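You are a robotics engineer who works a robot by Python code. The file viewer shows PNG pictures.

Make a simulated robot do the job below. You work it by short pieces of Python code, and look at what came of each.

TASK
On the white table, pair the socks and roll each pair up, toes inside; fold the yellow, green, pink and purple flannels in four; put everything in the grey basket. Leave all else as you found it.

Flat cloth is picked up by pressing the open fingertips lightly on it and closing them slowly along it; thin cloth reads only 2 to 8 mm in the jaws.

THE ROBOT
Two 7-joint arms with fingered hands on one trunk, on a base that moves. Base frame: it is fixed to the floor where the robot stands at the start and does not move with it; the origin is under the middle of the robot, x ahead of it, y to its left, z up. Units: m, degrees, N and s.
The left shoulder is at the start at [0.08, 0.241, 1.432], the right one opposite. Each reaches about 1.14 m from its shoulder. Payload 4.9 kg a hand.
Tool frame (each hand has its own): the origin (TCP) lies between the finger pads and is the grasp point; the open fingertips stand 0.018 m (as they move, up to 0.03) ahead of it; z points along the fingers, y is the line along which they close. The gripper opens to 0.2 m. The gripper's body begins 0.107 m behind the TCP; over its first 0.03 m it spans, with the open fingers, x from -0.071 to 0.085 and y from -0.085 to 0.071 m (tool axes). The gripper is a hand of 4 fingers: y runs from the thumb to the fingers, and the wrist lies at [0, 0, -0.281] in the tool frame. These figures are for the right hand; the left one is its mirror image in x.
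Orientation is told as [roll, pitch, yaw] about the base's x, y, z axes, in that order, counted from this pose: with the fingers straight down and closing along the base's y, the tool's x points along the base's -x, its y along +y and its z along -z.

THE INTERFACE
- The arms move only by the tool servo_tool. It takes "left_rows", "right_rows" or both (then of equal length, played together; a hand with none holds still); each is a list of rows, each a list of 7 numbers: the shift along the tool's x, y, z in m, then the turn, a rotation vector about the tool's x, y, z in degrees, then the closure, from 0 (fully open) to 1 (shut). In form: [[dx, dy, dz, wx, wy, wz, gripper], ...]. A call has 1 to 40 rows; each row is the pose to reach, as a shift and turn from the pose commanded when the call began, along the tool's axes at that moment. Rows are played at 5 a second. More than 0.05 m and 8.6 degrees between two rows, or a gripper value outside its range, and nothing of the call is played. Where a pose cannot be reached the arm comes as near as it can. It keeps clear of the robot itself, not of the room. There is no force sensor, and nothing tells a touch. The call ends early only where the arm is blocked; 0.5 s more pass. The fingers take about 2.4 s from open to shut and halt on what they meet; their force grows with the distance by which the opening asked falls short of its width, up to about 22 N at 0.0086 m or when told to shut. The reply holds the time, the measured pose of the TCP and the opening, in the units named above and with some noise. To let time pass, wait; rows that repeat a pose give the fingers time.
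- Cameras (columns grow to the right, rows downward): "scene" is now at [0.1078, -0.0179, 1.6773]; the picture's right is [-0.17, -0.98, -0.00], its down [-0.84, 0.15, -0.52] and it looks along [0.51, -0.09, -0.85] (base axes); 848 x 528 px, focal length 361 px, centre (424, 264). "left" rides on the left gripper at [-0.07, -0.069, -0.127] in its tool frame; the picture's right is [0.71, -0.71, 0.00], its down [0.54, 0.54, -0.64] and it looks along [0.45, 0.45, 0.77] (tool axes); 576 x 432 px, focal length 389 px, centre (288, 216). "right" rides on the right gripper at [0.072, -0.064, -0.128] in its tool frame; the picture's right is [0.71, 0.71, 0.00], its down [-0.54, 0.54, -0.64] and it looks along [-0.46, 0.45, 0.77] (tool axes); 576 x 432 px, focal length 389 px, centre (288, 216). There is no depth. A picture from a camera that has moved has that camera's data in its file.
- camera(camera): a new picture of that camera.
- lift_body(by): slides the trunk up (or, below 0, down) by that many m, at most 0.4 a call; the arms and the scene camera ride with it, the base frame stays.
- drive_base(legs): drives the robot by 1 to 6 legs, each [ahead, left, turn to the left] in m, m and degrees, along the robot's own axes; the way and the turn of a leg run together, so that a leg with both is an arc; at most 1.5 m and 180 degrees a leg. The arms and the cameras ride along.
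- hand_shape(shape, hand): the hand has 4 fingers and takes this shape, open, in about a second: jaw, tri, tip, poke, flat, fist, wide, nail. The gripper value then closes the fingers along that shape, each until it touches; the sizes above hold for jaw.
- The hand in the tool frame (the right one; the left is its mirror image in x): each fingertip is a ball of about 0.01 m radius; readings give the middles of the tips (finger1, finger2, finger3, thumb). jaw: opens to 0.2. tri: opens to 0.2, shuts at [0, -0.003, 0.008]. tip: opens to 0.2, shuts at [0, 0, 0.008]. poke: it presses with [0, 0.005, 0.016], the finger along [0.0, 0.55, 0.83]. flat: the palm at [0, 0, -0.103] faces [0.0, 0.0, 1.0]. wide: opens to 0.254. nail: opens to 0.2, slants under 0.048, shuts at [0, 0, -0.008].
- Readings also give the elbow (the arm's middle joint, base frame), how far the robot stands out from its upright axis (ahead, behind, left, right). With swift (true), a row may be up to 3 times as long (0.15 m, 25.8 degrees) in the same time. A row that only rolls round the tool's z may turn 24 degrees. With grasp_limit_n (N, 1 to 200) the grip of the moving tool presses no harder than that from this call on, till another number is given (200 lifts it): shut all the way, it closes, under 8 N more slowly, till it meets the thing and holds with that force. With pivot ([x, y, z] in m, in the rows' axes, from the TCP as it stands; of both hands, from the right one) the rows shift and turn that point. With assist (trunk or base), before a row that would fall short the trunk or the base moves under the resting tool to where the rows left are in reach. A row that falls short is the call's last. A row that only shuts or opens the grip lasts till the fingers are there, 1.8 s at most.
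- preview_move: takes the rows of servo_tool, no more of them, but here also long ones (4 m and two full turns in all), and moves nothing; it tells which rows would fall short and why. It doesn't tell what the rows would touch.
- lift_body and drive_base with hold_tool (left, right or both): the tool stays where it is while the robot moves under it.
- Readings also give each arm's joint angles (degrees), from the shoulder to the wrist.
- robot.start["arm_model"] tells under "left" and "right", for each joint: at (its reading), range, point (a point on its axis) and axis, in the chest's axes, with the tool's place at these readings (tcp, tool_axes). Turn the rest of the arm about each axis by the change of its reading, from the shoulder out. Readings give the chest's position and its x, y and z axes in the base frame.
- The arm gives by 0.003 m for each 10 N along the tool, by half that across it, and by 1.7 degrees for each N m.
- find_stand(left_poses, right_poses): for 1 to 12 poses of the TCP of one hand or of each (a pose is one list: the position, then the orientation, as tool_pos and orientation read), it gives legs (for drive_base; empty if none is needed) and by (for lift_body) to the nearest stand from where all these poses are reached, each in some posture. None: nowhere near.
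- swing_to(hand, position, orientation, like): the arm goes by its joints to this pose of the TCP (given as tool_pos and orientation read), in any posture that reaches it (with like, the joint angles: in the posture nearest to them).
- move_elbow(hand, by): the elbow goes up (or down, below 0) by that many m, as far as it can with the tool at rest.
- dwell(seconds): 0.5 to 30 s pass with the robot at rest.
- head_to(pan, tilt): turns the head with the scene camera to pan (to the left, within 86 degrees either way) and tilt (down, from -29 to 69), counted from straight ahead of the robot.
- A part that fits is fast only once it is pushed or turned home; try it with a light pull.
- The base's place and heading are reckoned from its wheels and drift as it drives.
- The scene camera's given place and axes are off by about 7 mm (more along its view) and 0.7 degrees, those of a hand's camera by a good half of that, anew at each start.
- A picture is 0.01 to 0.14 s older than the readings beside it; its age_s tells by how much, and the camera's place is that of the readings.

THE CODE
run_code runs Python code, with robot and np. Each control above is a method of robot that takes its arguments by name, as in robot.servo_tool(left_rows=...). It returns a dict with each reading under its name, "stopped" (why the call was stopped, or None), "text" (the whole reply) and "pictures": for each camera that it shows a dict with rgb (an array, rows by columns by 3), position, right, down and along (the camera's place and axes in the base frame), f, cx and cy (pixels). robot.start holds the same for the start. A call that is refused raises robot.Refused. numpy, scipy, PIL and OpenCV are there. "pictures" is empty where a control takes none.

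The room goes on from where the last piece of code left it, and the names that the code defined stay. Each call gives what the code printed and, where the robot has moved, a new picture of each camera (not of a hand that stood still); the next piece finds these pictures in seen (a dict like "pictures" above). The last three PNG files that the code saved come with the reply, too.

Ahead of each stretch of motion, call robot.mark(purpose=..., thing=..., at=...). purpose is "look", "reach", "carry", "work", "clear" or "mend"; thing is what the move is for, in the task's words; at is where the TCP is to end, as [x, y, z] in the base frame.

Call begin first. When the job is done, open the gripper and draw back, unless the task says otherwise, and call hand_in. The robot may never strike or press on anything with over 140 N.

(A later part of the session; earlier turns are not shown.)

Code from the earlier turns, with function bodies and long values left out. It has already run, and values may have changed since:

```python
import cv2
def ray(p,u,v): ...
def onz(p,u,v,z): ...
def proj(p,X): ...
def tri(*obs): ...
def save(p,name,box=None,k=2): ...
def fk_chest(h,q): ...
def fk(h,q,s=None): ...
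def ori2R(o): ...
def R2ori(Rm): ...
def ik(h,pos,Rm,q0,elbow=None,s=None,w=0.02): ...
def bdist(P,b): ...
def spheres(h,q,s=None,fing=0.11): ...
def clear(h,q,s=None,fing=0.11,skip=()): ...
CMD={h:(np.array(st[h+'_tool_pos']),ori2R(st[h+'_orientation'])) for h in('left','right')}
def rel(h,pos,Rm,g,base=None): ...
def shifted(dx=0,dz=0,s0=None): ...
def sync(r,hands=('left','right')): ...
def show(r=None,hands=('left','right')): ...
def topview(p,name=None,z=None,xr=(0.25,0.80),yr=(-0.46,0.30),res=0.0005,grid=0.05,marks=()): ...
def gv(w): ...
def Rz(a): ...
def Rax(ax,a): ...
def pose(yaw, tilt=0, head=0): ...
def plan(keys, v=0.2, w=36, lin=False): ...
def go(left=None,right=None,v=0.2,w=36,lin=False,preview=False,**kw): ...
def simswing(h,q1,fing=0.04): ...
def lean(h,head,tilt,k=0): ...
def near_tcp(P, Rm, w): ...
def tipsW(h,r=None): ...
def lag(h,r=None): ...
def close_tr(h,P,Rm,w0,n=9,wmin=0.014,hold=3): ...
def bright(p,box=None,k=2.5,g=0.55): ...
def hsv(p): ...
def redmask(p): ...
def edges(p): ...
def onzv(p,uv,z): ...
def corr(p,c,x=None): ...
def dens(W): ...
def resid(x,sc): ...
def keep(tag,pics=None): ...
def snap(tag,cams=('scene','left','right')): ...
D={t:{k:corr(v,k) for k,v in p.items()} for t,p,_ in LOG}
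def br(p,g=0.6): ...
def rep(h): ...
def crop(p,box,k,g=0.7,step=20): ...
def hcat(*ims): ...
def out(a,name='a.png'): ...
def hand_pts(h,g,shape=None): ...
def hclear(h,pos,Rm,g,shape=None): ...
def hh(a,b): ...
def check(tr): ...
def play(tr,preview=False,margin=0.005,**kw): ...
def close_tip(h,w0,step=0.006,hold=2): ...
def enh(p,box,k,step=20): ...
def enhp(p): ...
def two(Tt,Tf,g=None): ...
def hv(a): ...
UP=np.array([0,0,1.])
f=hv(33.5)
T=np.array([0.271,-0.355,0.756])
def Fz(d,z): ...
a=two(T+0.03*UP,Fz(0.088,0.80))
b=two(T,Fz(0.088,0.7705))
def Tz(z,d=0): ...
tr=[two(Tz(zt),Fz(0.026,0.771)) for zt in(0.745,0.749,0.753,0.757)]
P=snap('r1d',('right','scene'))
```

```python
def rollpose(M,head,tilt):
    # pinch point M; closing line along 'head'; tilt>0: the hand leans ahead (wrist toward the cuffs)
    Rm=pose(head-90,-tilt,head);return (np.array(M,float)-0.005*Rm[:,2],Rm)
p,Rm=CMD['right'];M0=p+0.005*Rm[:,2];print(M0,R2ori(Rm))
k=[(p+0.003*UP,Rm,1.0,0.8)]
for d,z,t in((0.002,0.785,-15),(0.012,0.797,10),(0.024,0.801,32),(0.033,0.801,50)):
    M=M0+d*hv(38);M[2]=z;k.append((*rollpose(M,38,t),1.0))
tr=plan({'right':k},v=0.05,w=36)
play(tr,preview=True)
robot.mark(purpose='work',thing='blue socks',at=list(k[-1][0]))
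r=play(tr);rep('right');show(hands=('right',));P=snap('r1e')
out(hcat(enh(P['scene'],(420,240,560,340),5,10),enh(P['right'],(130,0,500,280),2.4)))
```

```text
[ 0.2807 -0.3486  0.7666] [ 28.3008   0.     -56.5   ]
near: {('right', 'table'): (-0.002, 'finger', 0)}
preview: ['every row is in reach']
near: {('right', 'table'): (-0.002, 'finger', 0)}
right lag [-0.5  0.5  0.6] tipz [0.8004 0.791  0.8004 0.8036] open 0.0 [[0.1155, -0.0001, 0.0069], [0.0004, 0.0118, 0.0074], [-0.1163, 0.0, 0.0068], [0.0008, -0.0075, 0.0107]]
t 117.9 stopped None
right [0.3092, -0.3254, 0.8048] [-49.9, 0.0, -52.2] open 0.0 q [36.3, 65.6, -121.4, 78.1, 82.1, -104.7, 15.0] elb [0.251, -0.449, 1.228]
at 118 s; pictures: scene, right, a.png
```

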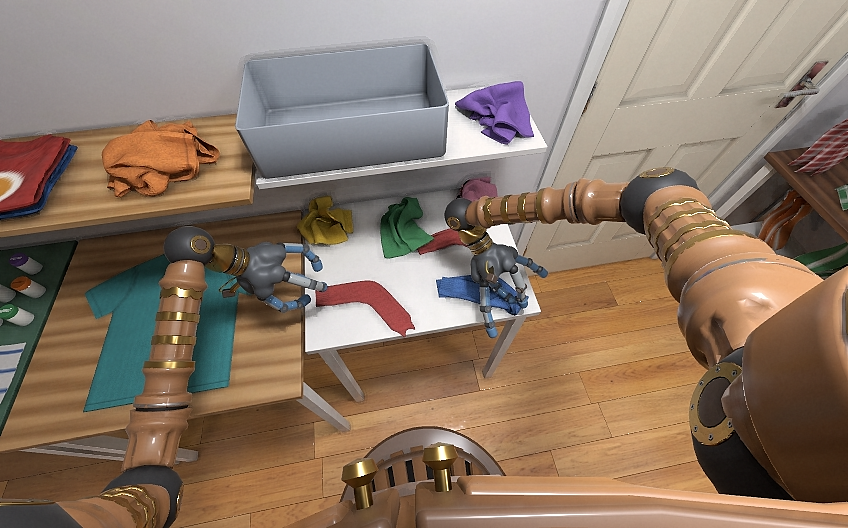

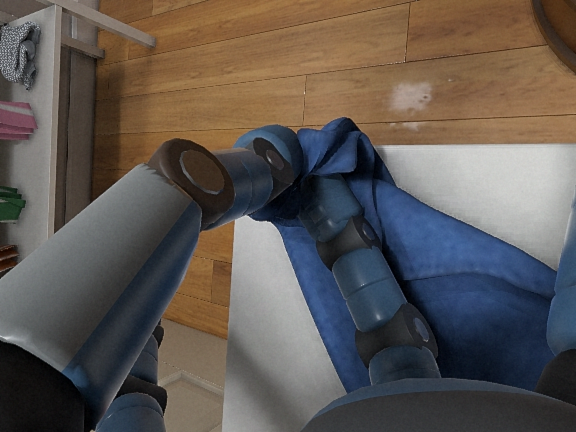

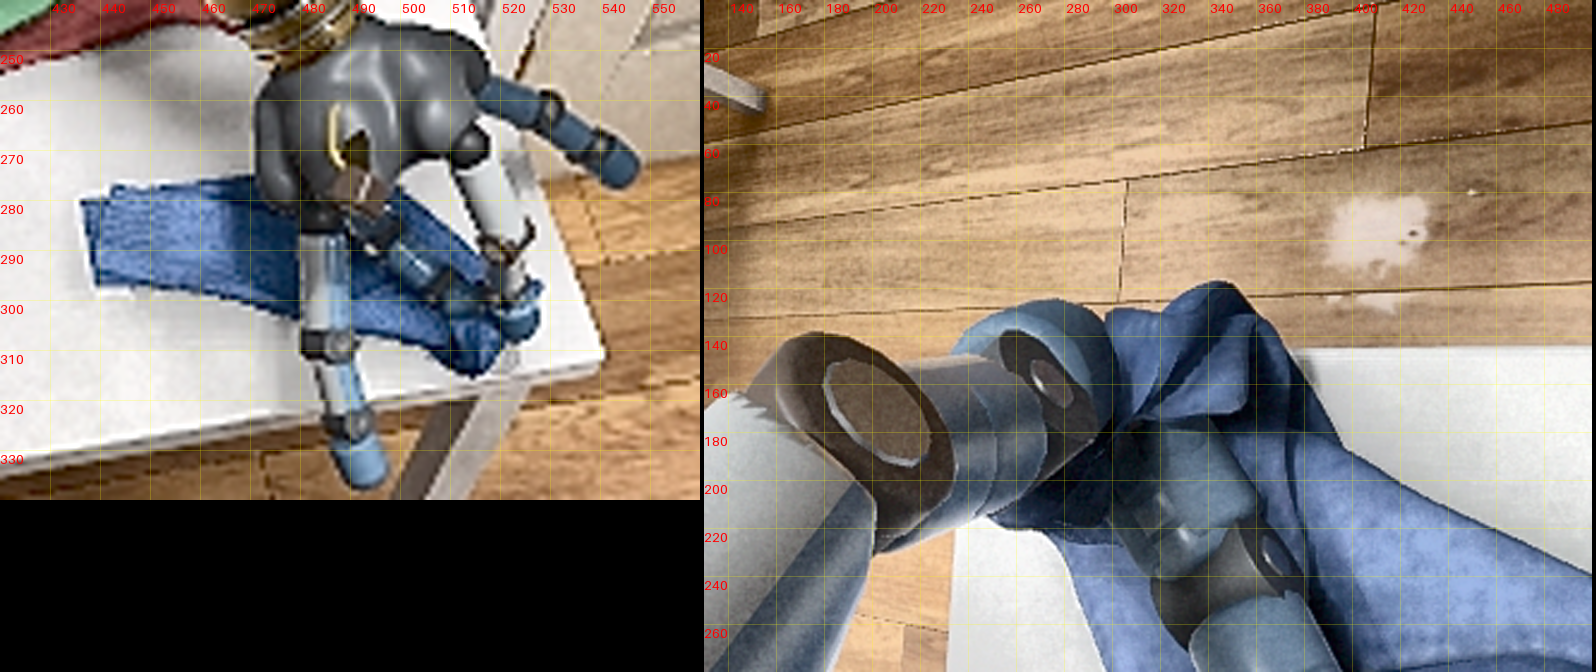

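```python
M=np.array([0.328,-0.311,0.799]);hd=42
robot.mark(purpose='work',thing='blue socks',at=list(M))
k=[(*rollpose(M,hd,48),1.0)]
Tt=M-0.006*hv(hd)+0.009*UP
k+=[(*two(Tt,M+0.017*hv(hd)-0.007*UP),0.6),(*two(Tt-0.010*UP,M+0.034*hv(hd)-0.008*UP),0.6),(*two(Tt-0.020*UP,M+0.04*hv(hd)-0.005*UP),0.6)]
r=go(right=k,v=0.05);rep('right');print(tipsW('right'));snap('r1f',('right',))
r=go(right=[(CMD['right'][0]+[-0.012,-0.01,0.06],pose(hd-90,12,hd),gv(0.06))],v=0.1)
P=snap('r1g')
out(hcat(enh(D['r1f']['right'],(130,20,500,280),2.1),enh(P['right'],(130,0,500,280),2.1)))
topview(enhp(P['right']),'b.png',z=0.775,xr=(0.26,0.48),yr=(-0.41,-0.11),res=0.0004,grid=0.02)
```

```text
near: {('right', 'table'): (0.013, 'finger', 0)}
right lag [-1.3  0.4  0.5] tipz [0.8126 0.7946 0.8132 0.7888] open 0.0271 [[0.1458, -0.0002, -0.0131], [0.0002, 0.0234, 0.0079], [-0.1463, 0.0001, -0.0142], [-0.0004, -0.0229, 0.0077]]
[[ 0.2396 -0.1928  0.8126]
 [ 0.3565 -0.2835  0.7946]
 [ 0.4352 -0.4098  0.8132]
 [ 0.3227 -0.3147  0.7888]]
at 123 s; pictures: scene, right, a.png, b.png
```

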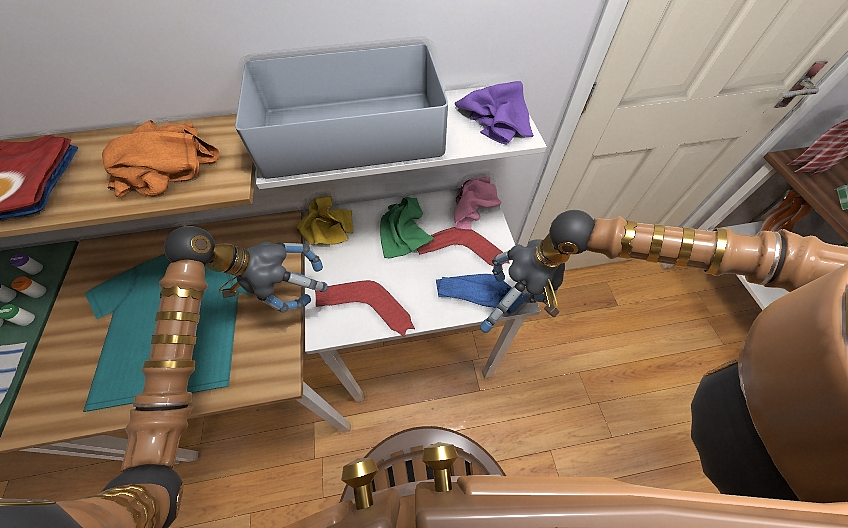

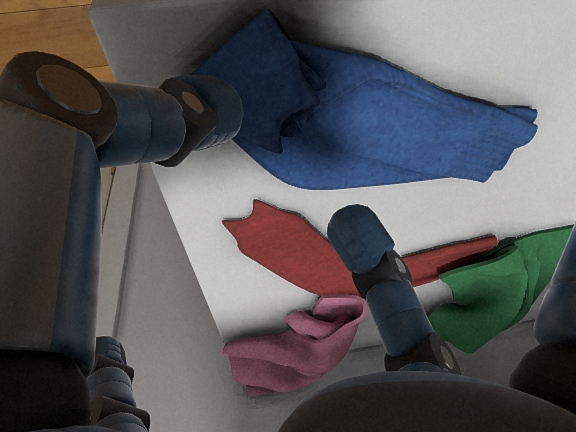

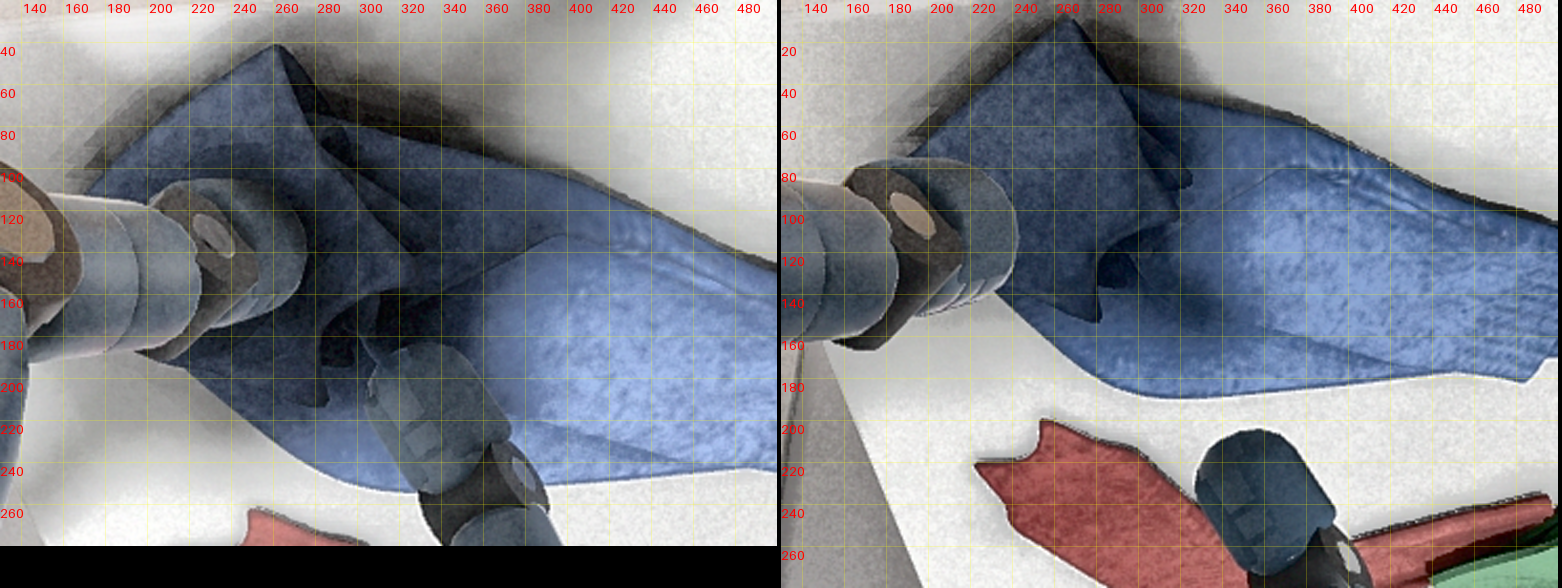

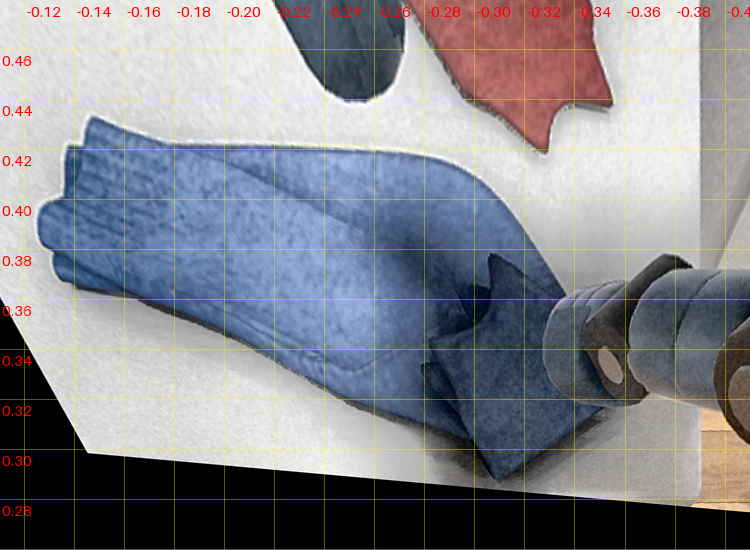

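```python
def at(p,z): return np.array([p[0],p[1],z])
hd=45;C=np.array([0.307,-0.334,0]);u=hv(hd)
Tt=at(C-0.018*u,0.7715);Tf=at(C+0.032*u,0.779)
robot.mark(purpose='reach',thing='blue socks',at=list(two(Tt,Tf)[0]))
r=go(right=[two(Tt+0.028*UP,Tf+0.035*UP),(*two(Tt,Tf),0.7)],v=0.08);rep('right');snap('r2a',('right',))
tr=[two(Tt+s*u+0.002*UP*s/0.028,Tf) for s in np.linspace(0,0.027,7)[1:]]
tr+=[(tr[-1][0],tr[-1][1],1.0)]*3
r=play({'right':tr});rep('right');P=snap('r2b',('right',))
out(hcat(enh(D['r2a']['right'],(130,20,450,280),2.4),enh(P['right'],(130,20,450,280),2.4)))
```

```text
near: {('right', 'table'): (-0.001, 'finger', 7)}
right lag [-1.1  0.9  0.8] tipz [0.7919 0.7815 0.7918 0.7749] open 0.0323 [[0.1402, 0.0006, -0.0081], [0.0, 0.0192, 0.0054], [-0.1408, 0.0007, -0.0075], [0.0001, -0.0219, 0.0059]]
near: {('right', 'table'): (-0.001, 'finger', 0)}
right lag [-1.6  0.2  3.3] tipz [0.7865 0.7791 0.7861 0.7741] open 0.0 [[0.1281, -0.0003, 0.001], [-0.0001, 0.008, 0.0103], [-0.1249, -0.0008, 0.0008], [0.0003, -0.0089, 0.0115]]
at 128 s; pictures: scene, right, a.png
```

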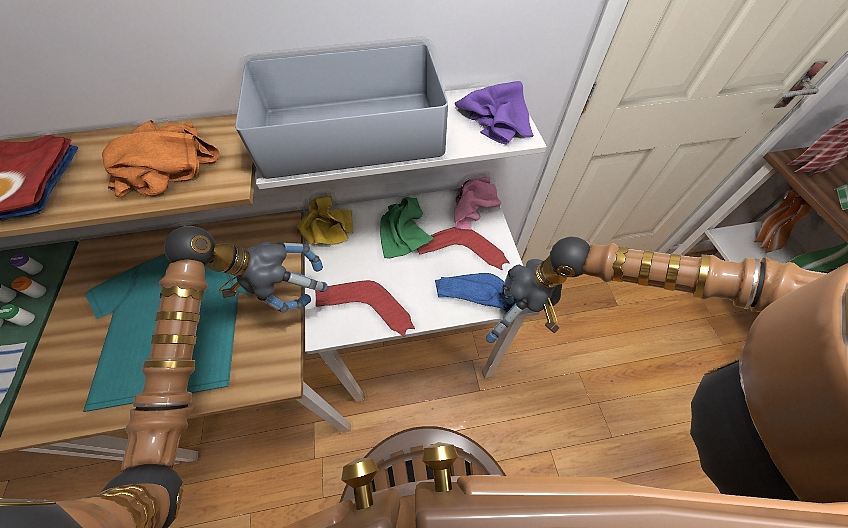

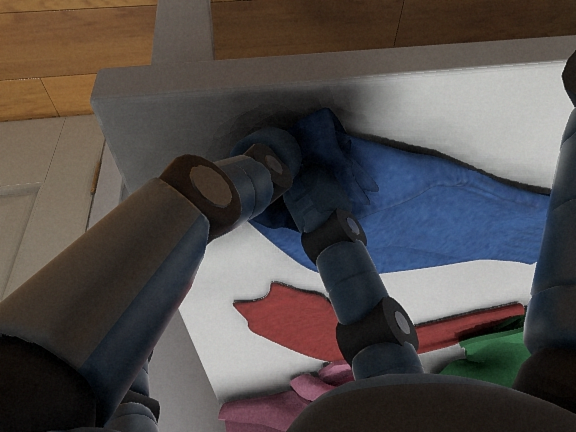

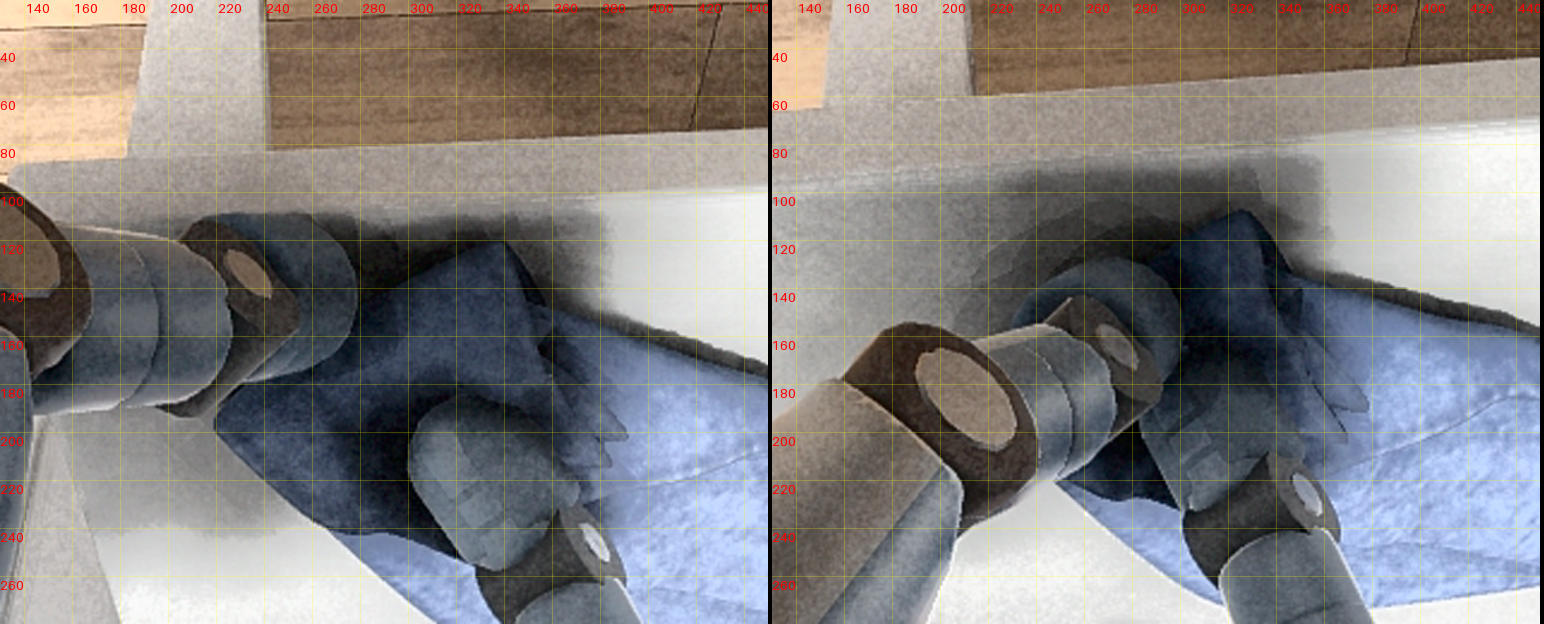

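```python
p,Rm=CMD['right'];M0=p+0.008*Rm[:,2];print(M0)
robot.mark(purpose='work',thing='blue socks',at=list(M0+0.03*UP))
r=go(right=[(*rollpose(at(M0+0.004*hv(50),0.80),48,0),1.0)],v=0.04);rep('right');P=snap('r2c')
out(hcat(enh(P['right'],(130,20,450,280),2.4),enh(P['left'],(130,150,300,260),4.5)[::-1,::-1]))
```

```text
[ 0.3215 -0.3195  0.7762]
near: {('right', 'table'): (0.009, 'finger', 0)}
right lag [-0.6  0.4  1.4] tipz [0.8028 0.7967 0.8004 0.7949] open 0.0 [[0.1239, 0.0004, 0.0034], [0.0009, 0.0083, 0.0097], [-0.1146, -0.0002, 0.0062], [0.0003, -0.0089, 0.0115]]
at 129 s; pictures: scene, right, a.png
```

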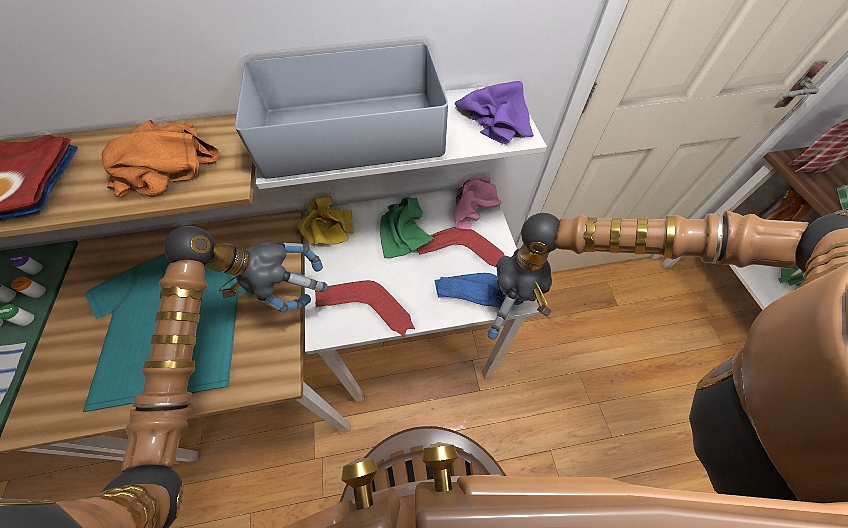

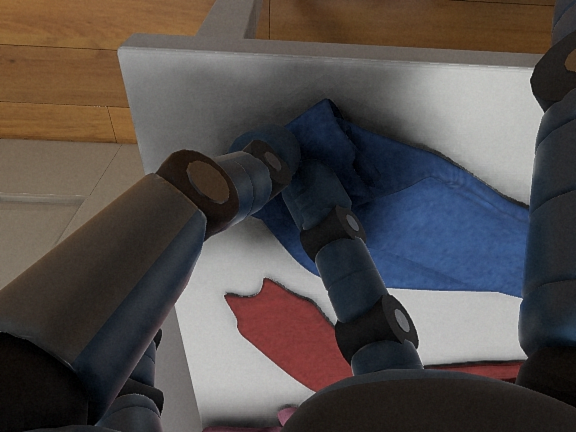

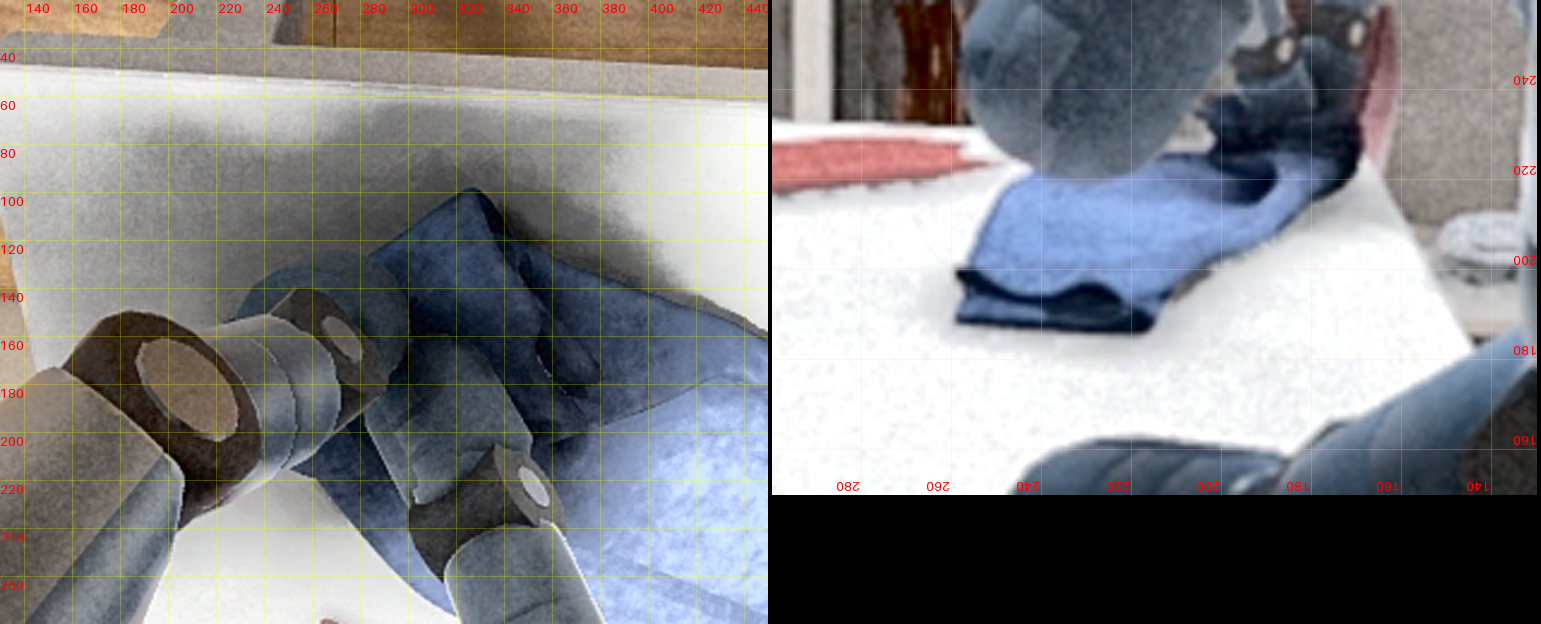

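```python
robot.mark(purpose='work',thing='blue socks',at=[0.345,-0.29,0.82])
r=go(right=[(*rollpose((0.331,-0.308,0.818),52,20),1.0),(*rollpose((0.343,-0.292,0.82),55,42),1.0)],v=0.04);rep('right');P=snap('r2d')
out(hcat(enh(P['scene'],(420,240,560,340),4,10),enh(P['right'],(130,20,450,280),1.8),enh(P['left'],(130,150,300,280),3)[::-1,::-1]))
```

```text
right lag [-0.1  0.6  0.1] tipz [0.8212 0.8126 0.8236 0.8215] open 0.0 [[0.1246, -0.0005, 0.0036], [0.0005, 0.0068, 0.009], [-0.1303, 0.0002, 0.0004], [0.0003, -0.0059, 0.0084]]
at 132 s; pictures: scene, right, a.png
```

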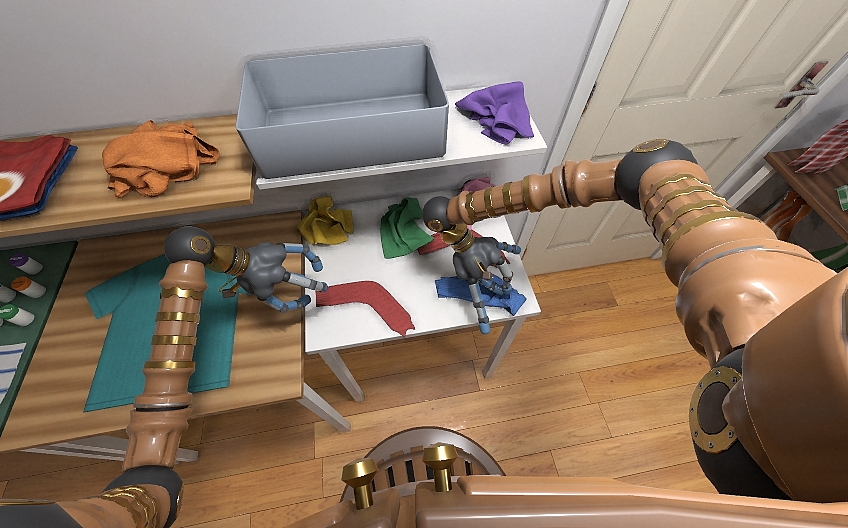

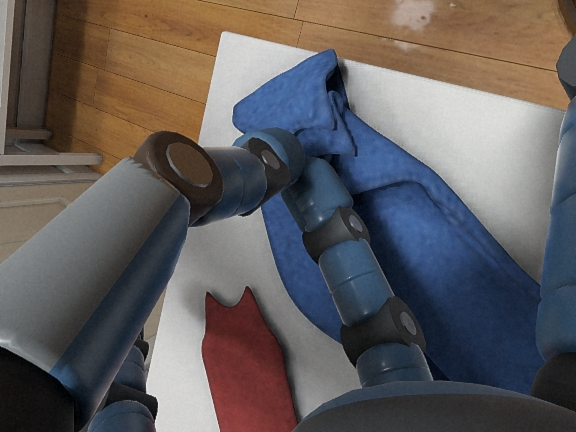

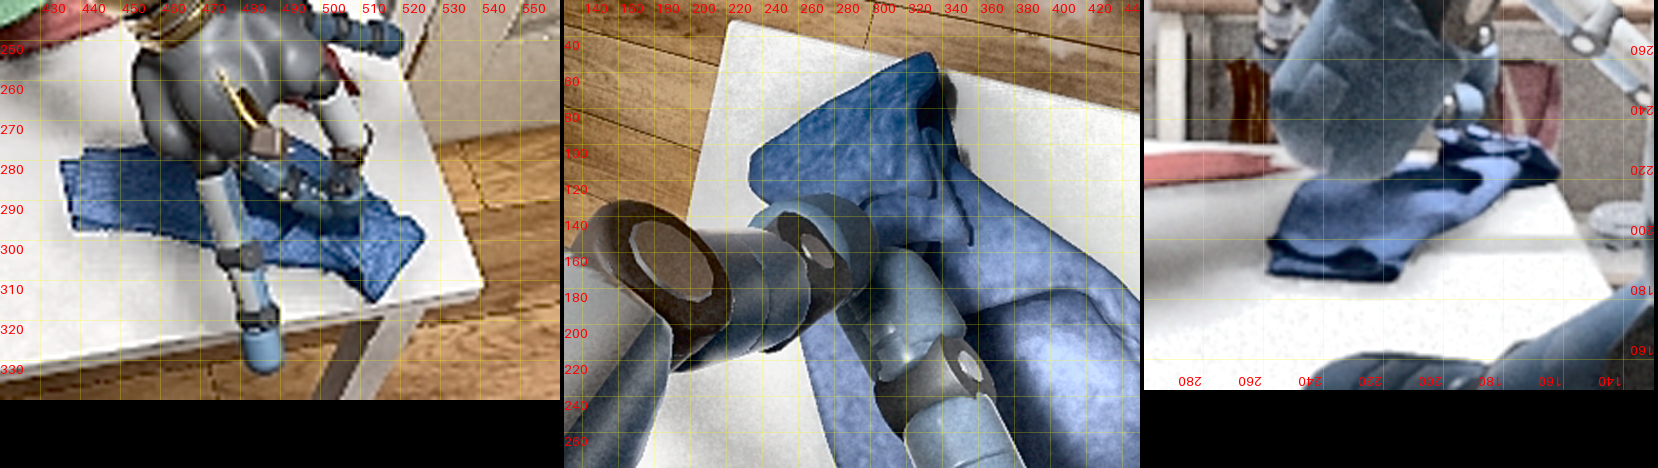

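```python
topview(enhp(P['right']),'b.png',z=0.777,xr=(0.26,0.48),yr=(-0.41,-0.11),res=0.0004,grid=0.02)
topview(enhp(P['scene']),'a.png',z=0.777,xr=(0.26,0.48),yr=(-0.41,-0.11),res=0.0005,grid=0.02)
```

```text
at 132 s; pictures: b.png, a.png
```

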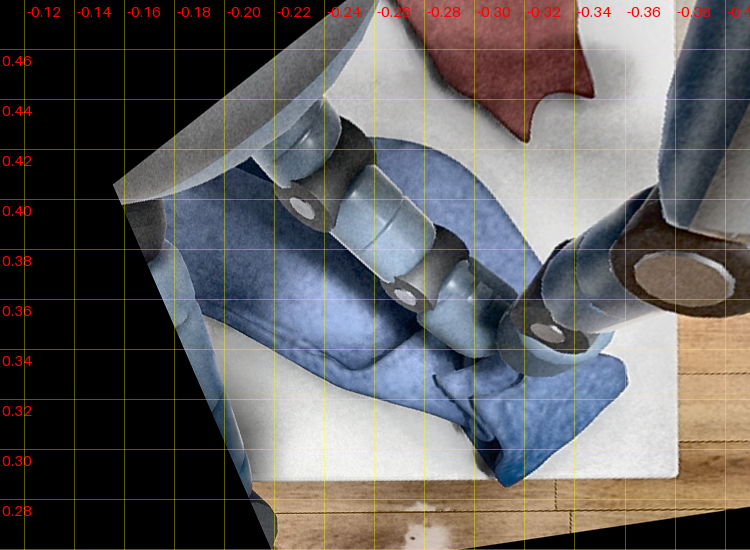

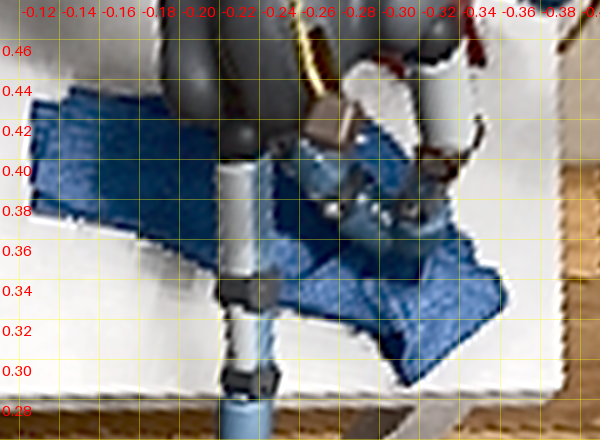

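```python
def edge_grip(h,F0,drag,head,zf=0.772,xe=0.287,xt=0.2715,tag='e'):
    # finger presses at F0, drags toward the table's front edge; the thumb waits below the edge and comes up
    F0=at(F0,zf);F1=F0-hv(drag)*(F0[0]-xe)/hv(drag)[0];Tt=F1-hv(head)*(xe-xt)/hv(head)[0]
    n=int(np.ceil(np.linalg.norm(F1-F0)/0.006))
    feed=[two(at(Tt,np.interp(s,[0,0.6,1],[0.750,0.738,0.738])),F0+(F1-F0)*s) for s in np.linspace(0,1,n+1)]
    up=[two(at(Tt,z),F1+0.001*UP) for z in(0.743,0.748,0.752,0.756)]
    return feed,up
feed,up=edge_grip('right',np.array([0.307,-0.337,0])+0.034*hv(49),42,30)
p,Rm,g=feed[0]
robot.mark(purpose='mend',thing='blue socks',at=list(p))
tr=plan({'right':[(CMD['right'][0]+[-0.012,-0.012,0.012],pose(-45,-15,45),gv(0.03)),(p+0.035*UP,Rm,g),(p,Rm,g,0.6)]},v=0.08)
play({'right':tr['right']+feed[1:]+up},preview=True)
r=play(tr);rep('right')
robot.mark(purpose='work',thing='blue socks',at=list(up[-1][0]))
r=play({'right':feed[1:]});rep('right');snap('r2e',('right',))
r=play({'right':up});rep('right');P=snap('r2f',('right','scene'))
out(hcat(enh(D['r2e']['right'],(130,20,450,280),2.4),enh(P['right'],(130,20,450,280),2.4)))
```

```text
near: {('right', 'table'): (-0.001, 'finger', 11)}
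preview: ['right hand would fall short: row 21, 22, 23, 24, 25, 26 (row 21: joint 1, 3 at its end (1 is at the shoulder); short by 0.003 m and 5.0 degrees; another posture of the arm reaches the last pose; with assist the robot looks for a place from which the rows are in reach)']
near: {('right', 'table'): (-0.001, 'finger', 11)}
right lag [0.2 0.5 4.9] tipz [0.7851 0.7787 0.7849 0.7537] open 0.0604 [[0.145, 0.0, -0.0121], [0.0009, 0.0388, 0.0068], [-0.1439, -0.0005, -0.012], [-0.0002, -0.0391, 0.0086]]
near: {('right', 'table'): (-0.001, 'finger', 0)}
OFF right 0.0064 12.6
!! time: 137.8
left_tool_pos: [0.4197, 0.1998, 0.8803]
left_orientation: [26.4, 23.7, 150.5]
left_opening: 0.0604
left_shape: jaw
left_fingertips: [[-0.0392, 0.0001, 0.0085], [-0.0004, 0.0395, 0.0087], [0.0402, 0.0001, 0.0077], [-0.0003, -0.0406, 0.0081]]
left_joint angles: [-102.1, -23.9, 98.7, 104.8, 57.4, -93.0, -109.0]
left_elbow: [-0.0121, 0.415, 1.027]
right_tool_pos: [0.2776, -0.3534, 0.7607]
right_orientation: [50.4, 0.1, -55.8]
right_opening: 0.0248
right_shape: tip
right_fingertips: [[0.1411, 0.0, -0.0075], [0.0005, 0.0226, 0.0077], [-0.1434, 0.0002, -0.0101], [0.0002, -0.0209, 0.0078]]
right_joint angles: [106.0, 65.2, -146.8, 107.5, 52.3, -2.8, -14.4]
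right_elbow: [-0.177, -0.624, 1.214]
right hand out of reach, approached as far as the arm can: row 9 (row 9: joint 1, 3 at its end (1 is at the shoulder); short by 0.003 m and 5.0 degrees)
right joints allow a turn about the tool's z of: [200.0, -160.0]
trunk travel left (down, up): [-0.45, 0.39]
robot x, y, heading: [-0.172, -0.0017, -0.1]
stands out: [0.66, 0.3, 0.49, 0.72]
chest position: [-0.1677, -0.0016, 1.4329]
chest axes: [[1.0, -0.0003, -0.0022], [0.0003, 1.0, 0.0008], [0.0022, -0.0008, 1.0]]
head pan, tilt: [-10.0, 58.4]
Traceback (most recent call last):
  File "code59", line 16, in <module>
    r=play({'right':feed[1:]});rep('right');snap('r2e',('right',))
  File "code36", line 50, in play
    return _play(tr,preview,**kw)
  File "code10", line 58, in play
    print('!!',r['text']);sync(r,hands=tuple(tr));raise RuntimeError('move did not end as planned')
                                                  ^^^^^^^^^^^^^^^^^^^^^^^^^^^^^^^^^^^^^^^^^^^^^^^^^
RuntimeError: move did not end as planned
at 138 s; pictures: scene, right
```

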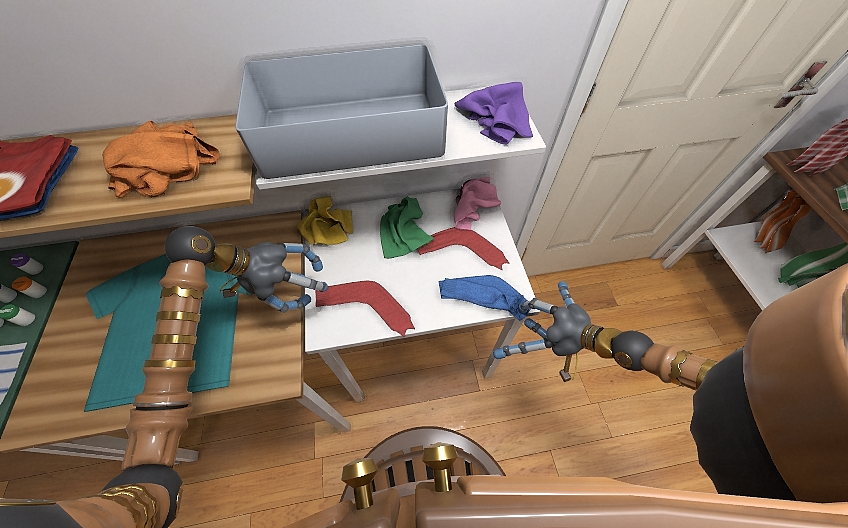

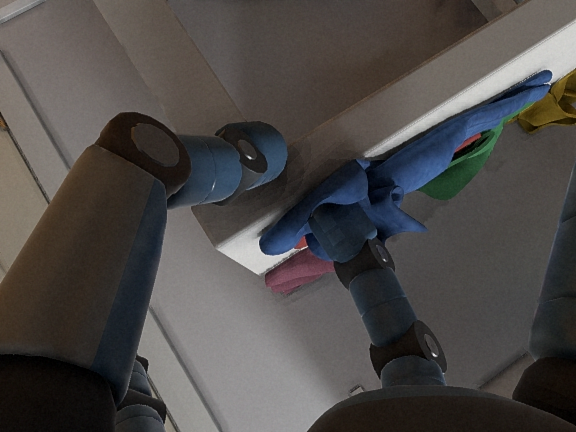

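```python
_play2=play
def play(tr,preview=False,margin=0.005,pre=True,**kw):
    if not preview and pre:
        n=len(next(iter(tr.values())));step=max(1,int(np.ceil(n/40)));idx=list(range(n-1,-1,-step))[::-1]
        try:
            t=robot.preview_move(**{h+'_rows':[rel(h,*x[j]) for j in idx] for h,x in tr.items()})['text']
            if 'fall short' in t: print(t);raise RuntimeError('would fall short, not played')
        except robot.Refused as e: print('no preview',e)
    return _play2(tr,preview,margin,**kw)
W=tipsW('right');print(W);snap('r2e',('right',))
F1=np.array([0.2875,W[1,1]-0.002,0.7735]);Tt=F1-hv(33)*(0.2875-0.2715)/hv(33)[0]
tr=[two(at(Tt,z),F1) for z in(0.747,0.751,0.754,0.757,0.759)]
r=play({'right':tr});rep('right');print(tipsW('right'));P=snap('r2f',('right',))
out(hcat(enh(D['r2e']['right'],(130,50,470,300),2.3),enh(P['right'],(130,50,470,300),2.3)))
```

```text
[[ 0.1935 -0.24    0.7657]
 [ 0.2942 -0.3416  0.7732]
 [ 0.3519 -0.4763  0.767 ]
 [ 0.2714 -0.3573  0.7396]]
right hand would fall short: row 1, 2 (row 1: joint 1, 3 at its end (1 is at the shoulder); short by 0.005 m and 3.0 degrees; another posture of the arm reaches the last pose; with assist the robot looks for a place from which the rows are in reach)
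right fingertips at the last pose, as now bent (base frame): [[0.2, -0.24, 0.775], [0.289, -0.342, 0.779], [0.347, -0.464, 0.775], [0.269, -0.355, 0.765]]
Traceback (most recent call last):
  File "code60", line 14, in <module>
    r=play({'right':tr});rep('right');print(tipsW('right'));P=snap('r2f',('right',))
  File "code60", line 8, in play
    if 'fall short' in t: print(t);raise RuntimeError('would fall short, not played')
                                   ^^^^^^^^^^^^^^^^^^^^^^^^^^^^^^^^^^^^^^^^^^^^^^^^^^
RuntimeError: would fall short, not played
at 138 s; pictures: scene
```

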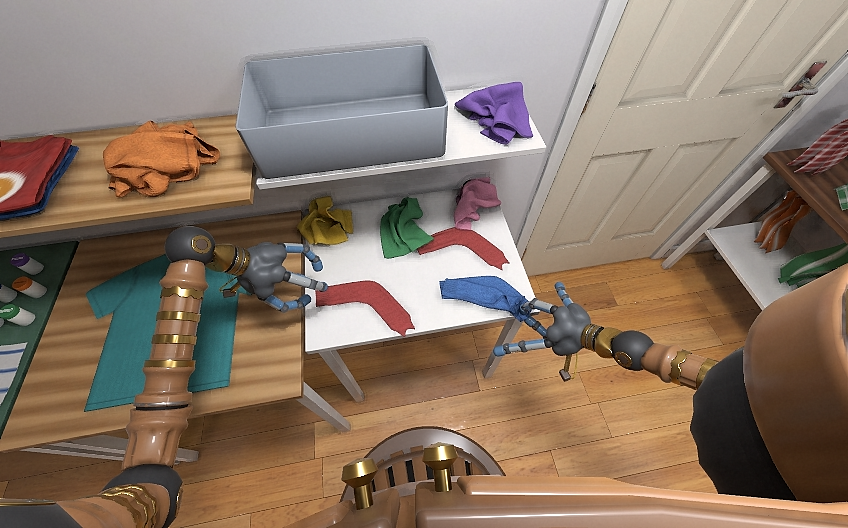

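```python
F0=np.array([0.294,-0.3416,0.7725]);T0=np.array([0.2712,-0.3575,0])
tr=[two(at(T0,z),F0-s*hv(38)+dz*UP) for z,s,dz in((0.746,0.001,0),(0.750,0.003,0),(0.753,0.005,0),(0.756,0.007,0.001),(0.759,0.008,0.002))]
r=play({'right':tr});rep('right');print(tipsW('right'));P=snap('r2f',('right',))
out(hcat(enh(D['r2e']['right'],(130,50,470,300),2.3),enh(P['right'],(130,50,470,300),2.3)))
```

```text
near: {('right', 'table'): (-0.0, 'finger', 0)}
right lag [0.2 0.6 0.2] tipz [0.7691 0.7785 0.7695 0.7647] open 0.0188 [[0.1202, 0.0, 0.0053], [-0.0007, 0.0117, 0.0026], [-0.1199, -0.0005, 0.0044], [-0.0003, -0.0092, 0.0037]]
[[ 0.211  -0.2526  0.7691]
 [ 0.2848 -0.3486  0.7785]
 [ 0.3445 -0.4522  0.7695]
 [ 0.2716 -0.3571  0.7647]]
at 141 s; pictures: scene, right, a.png
```

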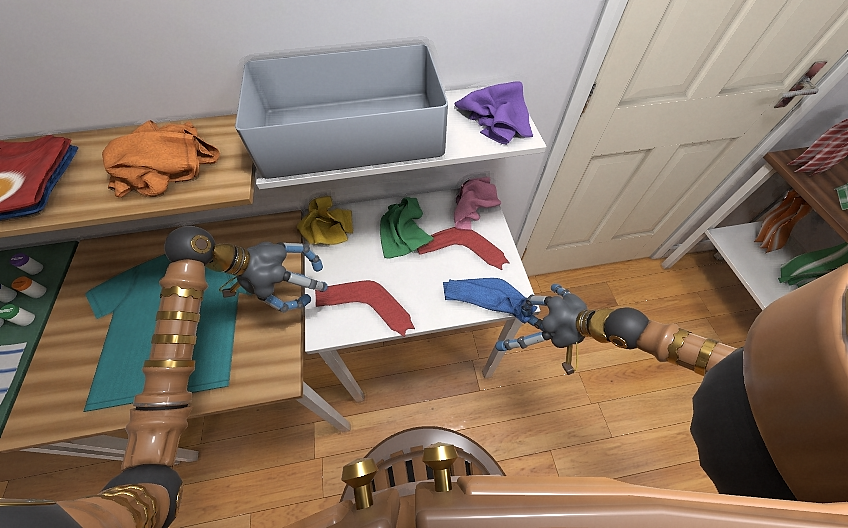

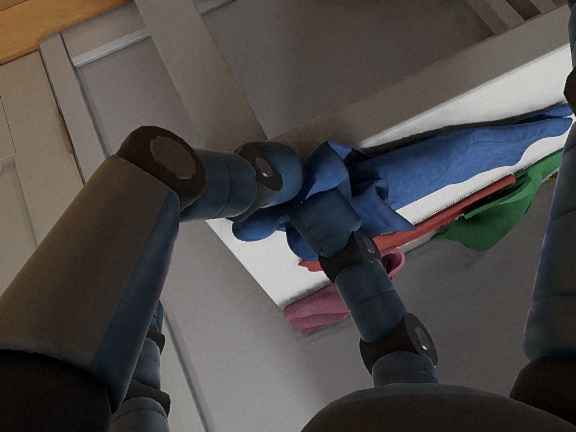

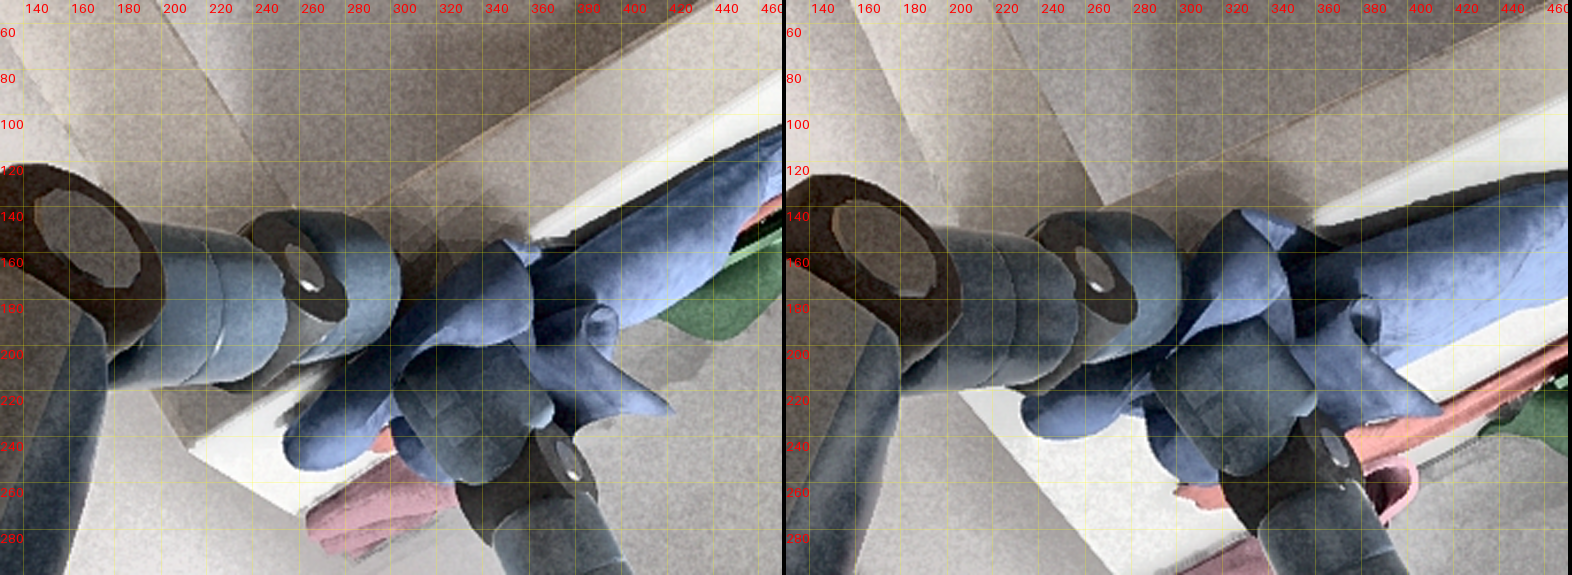

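```python
p,Rm=CMD['right']
k=[(p+0.002*UP,Rm,1.0,0.6)]+[(*rollpose(M,hd,t),1.0) for M,hd,t in(((0.283,-0.348,0.793),40,-15),((0.290,-0.338,0.812),48,20),((0.298,-0.324,0.814),55,48),((0.319,-0.291,0.803),58,50))]
robot.mark(purpose='work',thing='blue socks',at=list(k[-1][0]))
r=go(right=k,v=0.05);rep('right');P=snap('r2g')
out(hcat(enh(P['scene'],(420,240,560,340),4,10),enh(P['right'],(130,20,450,280),1.8),enh(P['left'],(130,150,300,280),3)[::-1,::-1]))
```

```text
near: {('right', 'table'): (0.0, 'finger', 2)}
right lag [-0.2  0.3 -0.3] tipz [0.8017 0.7972 0.8024 0.8106] open 0.0188 [[0.1162, 0.0, 0.0062], [-0.0001, 0.0097, 0.002], [-0.115, -0.0004, 0.0063], [-0.0003, -0.0092, 0.0037]]
at 147 s; pictures: scene, right, a.png
```

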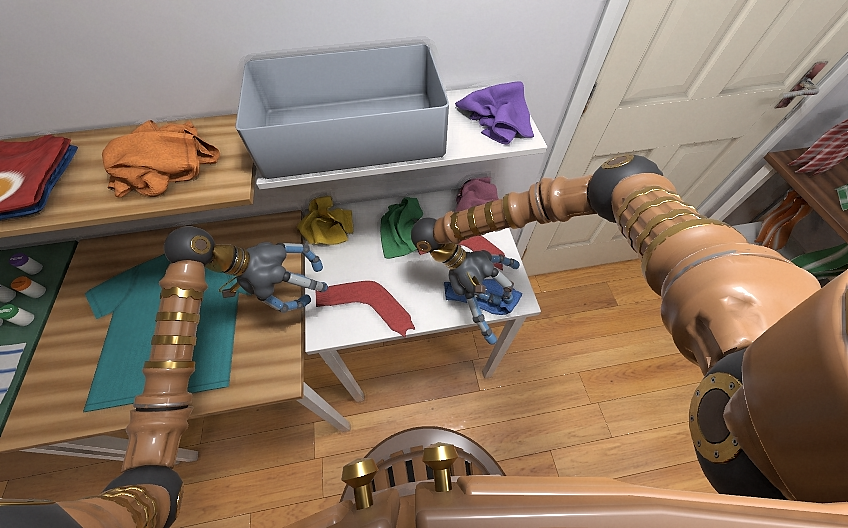

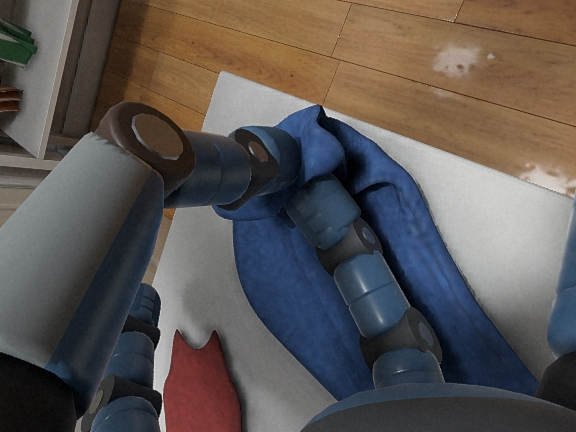

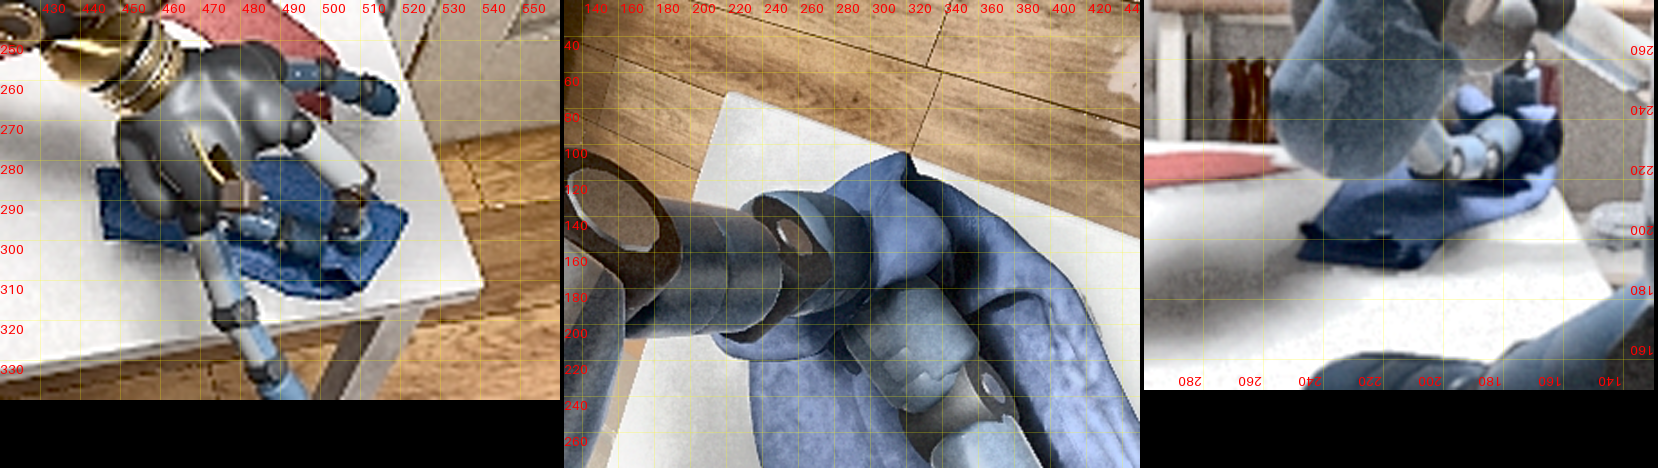

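```python
def let_out(M,hd,zt=0.792):
    M=np.array(M,float);Tt=M-0.006*hv(hd)+0.009*UP
    return [(*two(Tt,M+0.018*hv(hd)-0.007*UP),0.6),(*two(at(Tt+0.003*hv(hd),(Tt[2]+zt)/2),at(M+0.036*hv(hd),0.795)),0.6),(*two(at(Tt+0.005*hv(hd),zt),at(M+0.043*hv(hd),zt+0.004)),0.6)]
robot.mark(purpose='work',thing='blue socks',at=[0.33,-0.275,0.80])
r=go(right=let_out((0.319,-0.291,0.803),58),v=0.05);rep('right');snap('r2h',('right',))
r=go(right=[(CMD['right'][0]+[-0.012,-0.02,0.06],pose(58-90,12,58),gv(0.06))],v=0.1)
P=snap('r2i')
out(hcat(enh(P['right'],(130,0,500,280),2.1),enh(P['left'],(130,150,300,280),4)[::-1,::-1]))
topview(enhp(P['right']),'b.png',z=0.778,xr=(0.26,0.48),yr=(-0.41,-0.11),res=0.0004,grid=0.02)
```

```text
near: {('right', 'table'): (0.019, 'finger', 9)}
right lag [-0.7 -0.1  0. ] tipz [0.813  0.7962 0.8164 0.7923] open 0.0248 [[0.1447, 0.0, -0.0121], [0.0003, 0.0218, 0.0078], [-0.1468, 0.0001, -0.0134], [0.0001, -0.0217, 0.0078]]
at 151 s; pictures: scene, right, a.png, b.png
```

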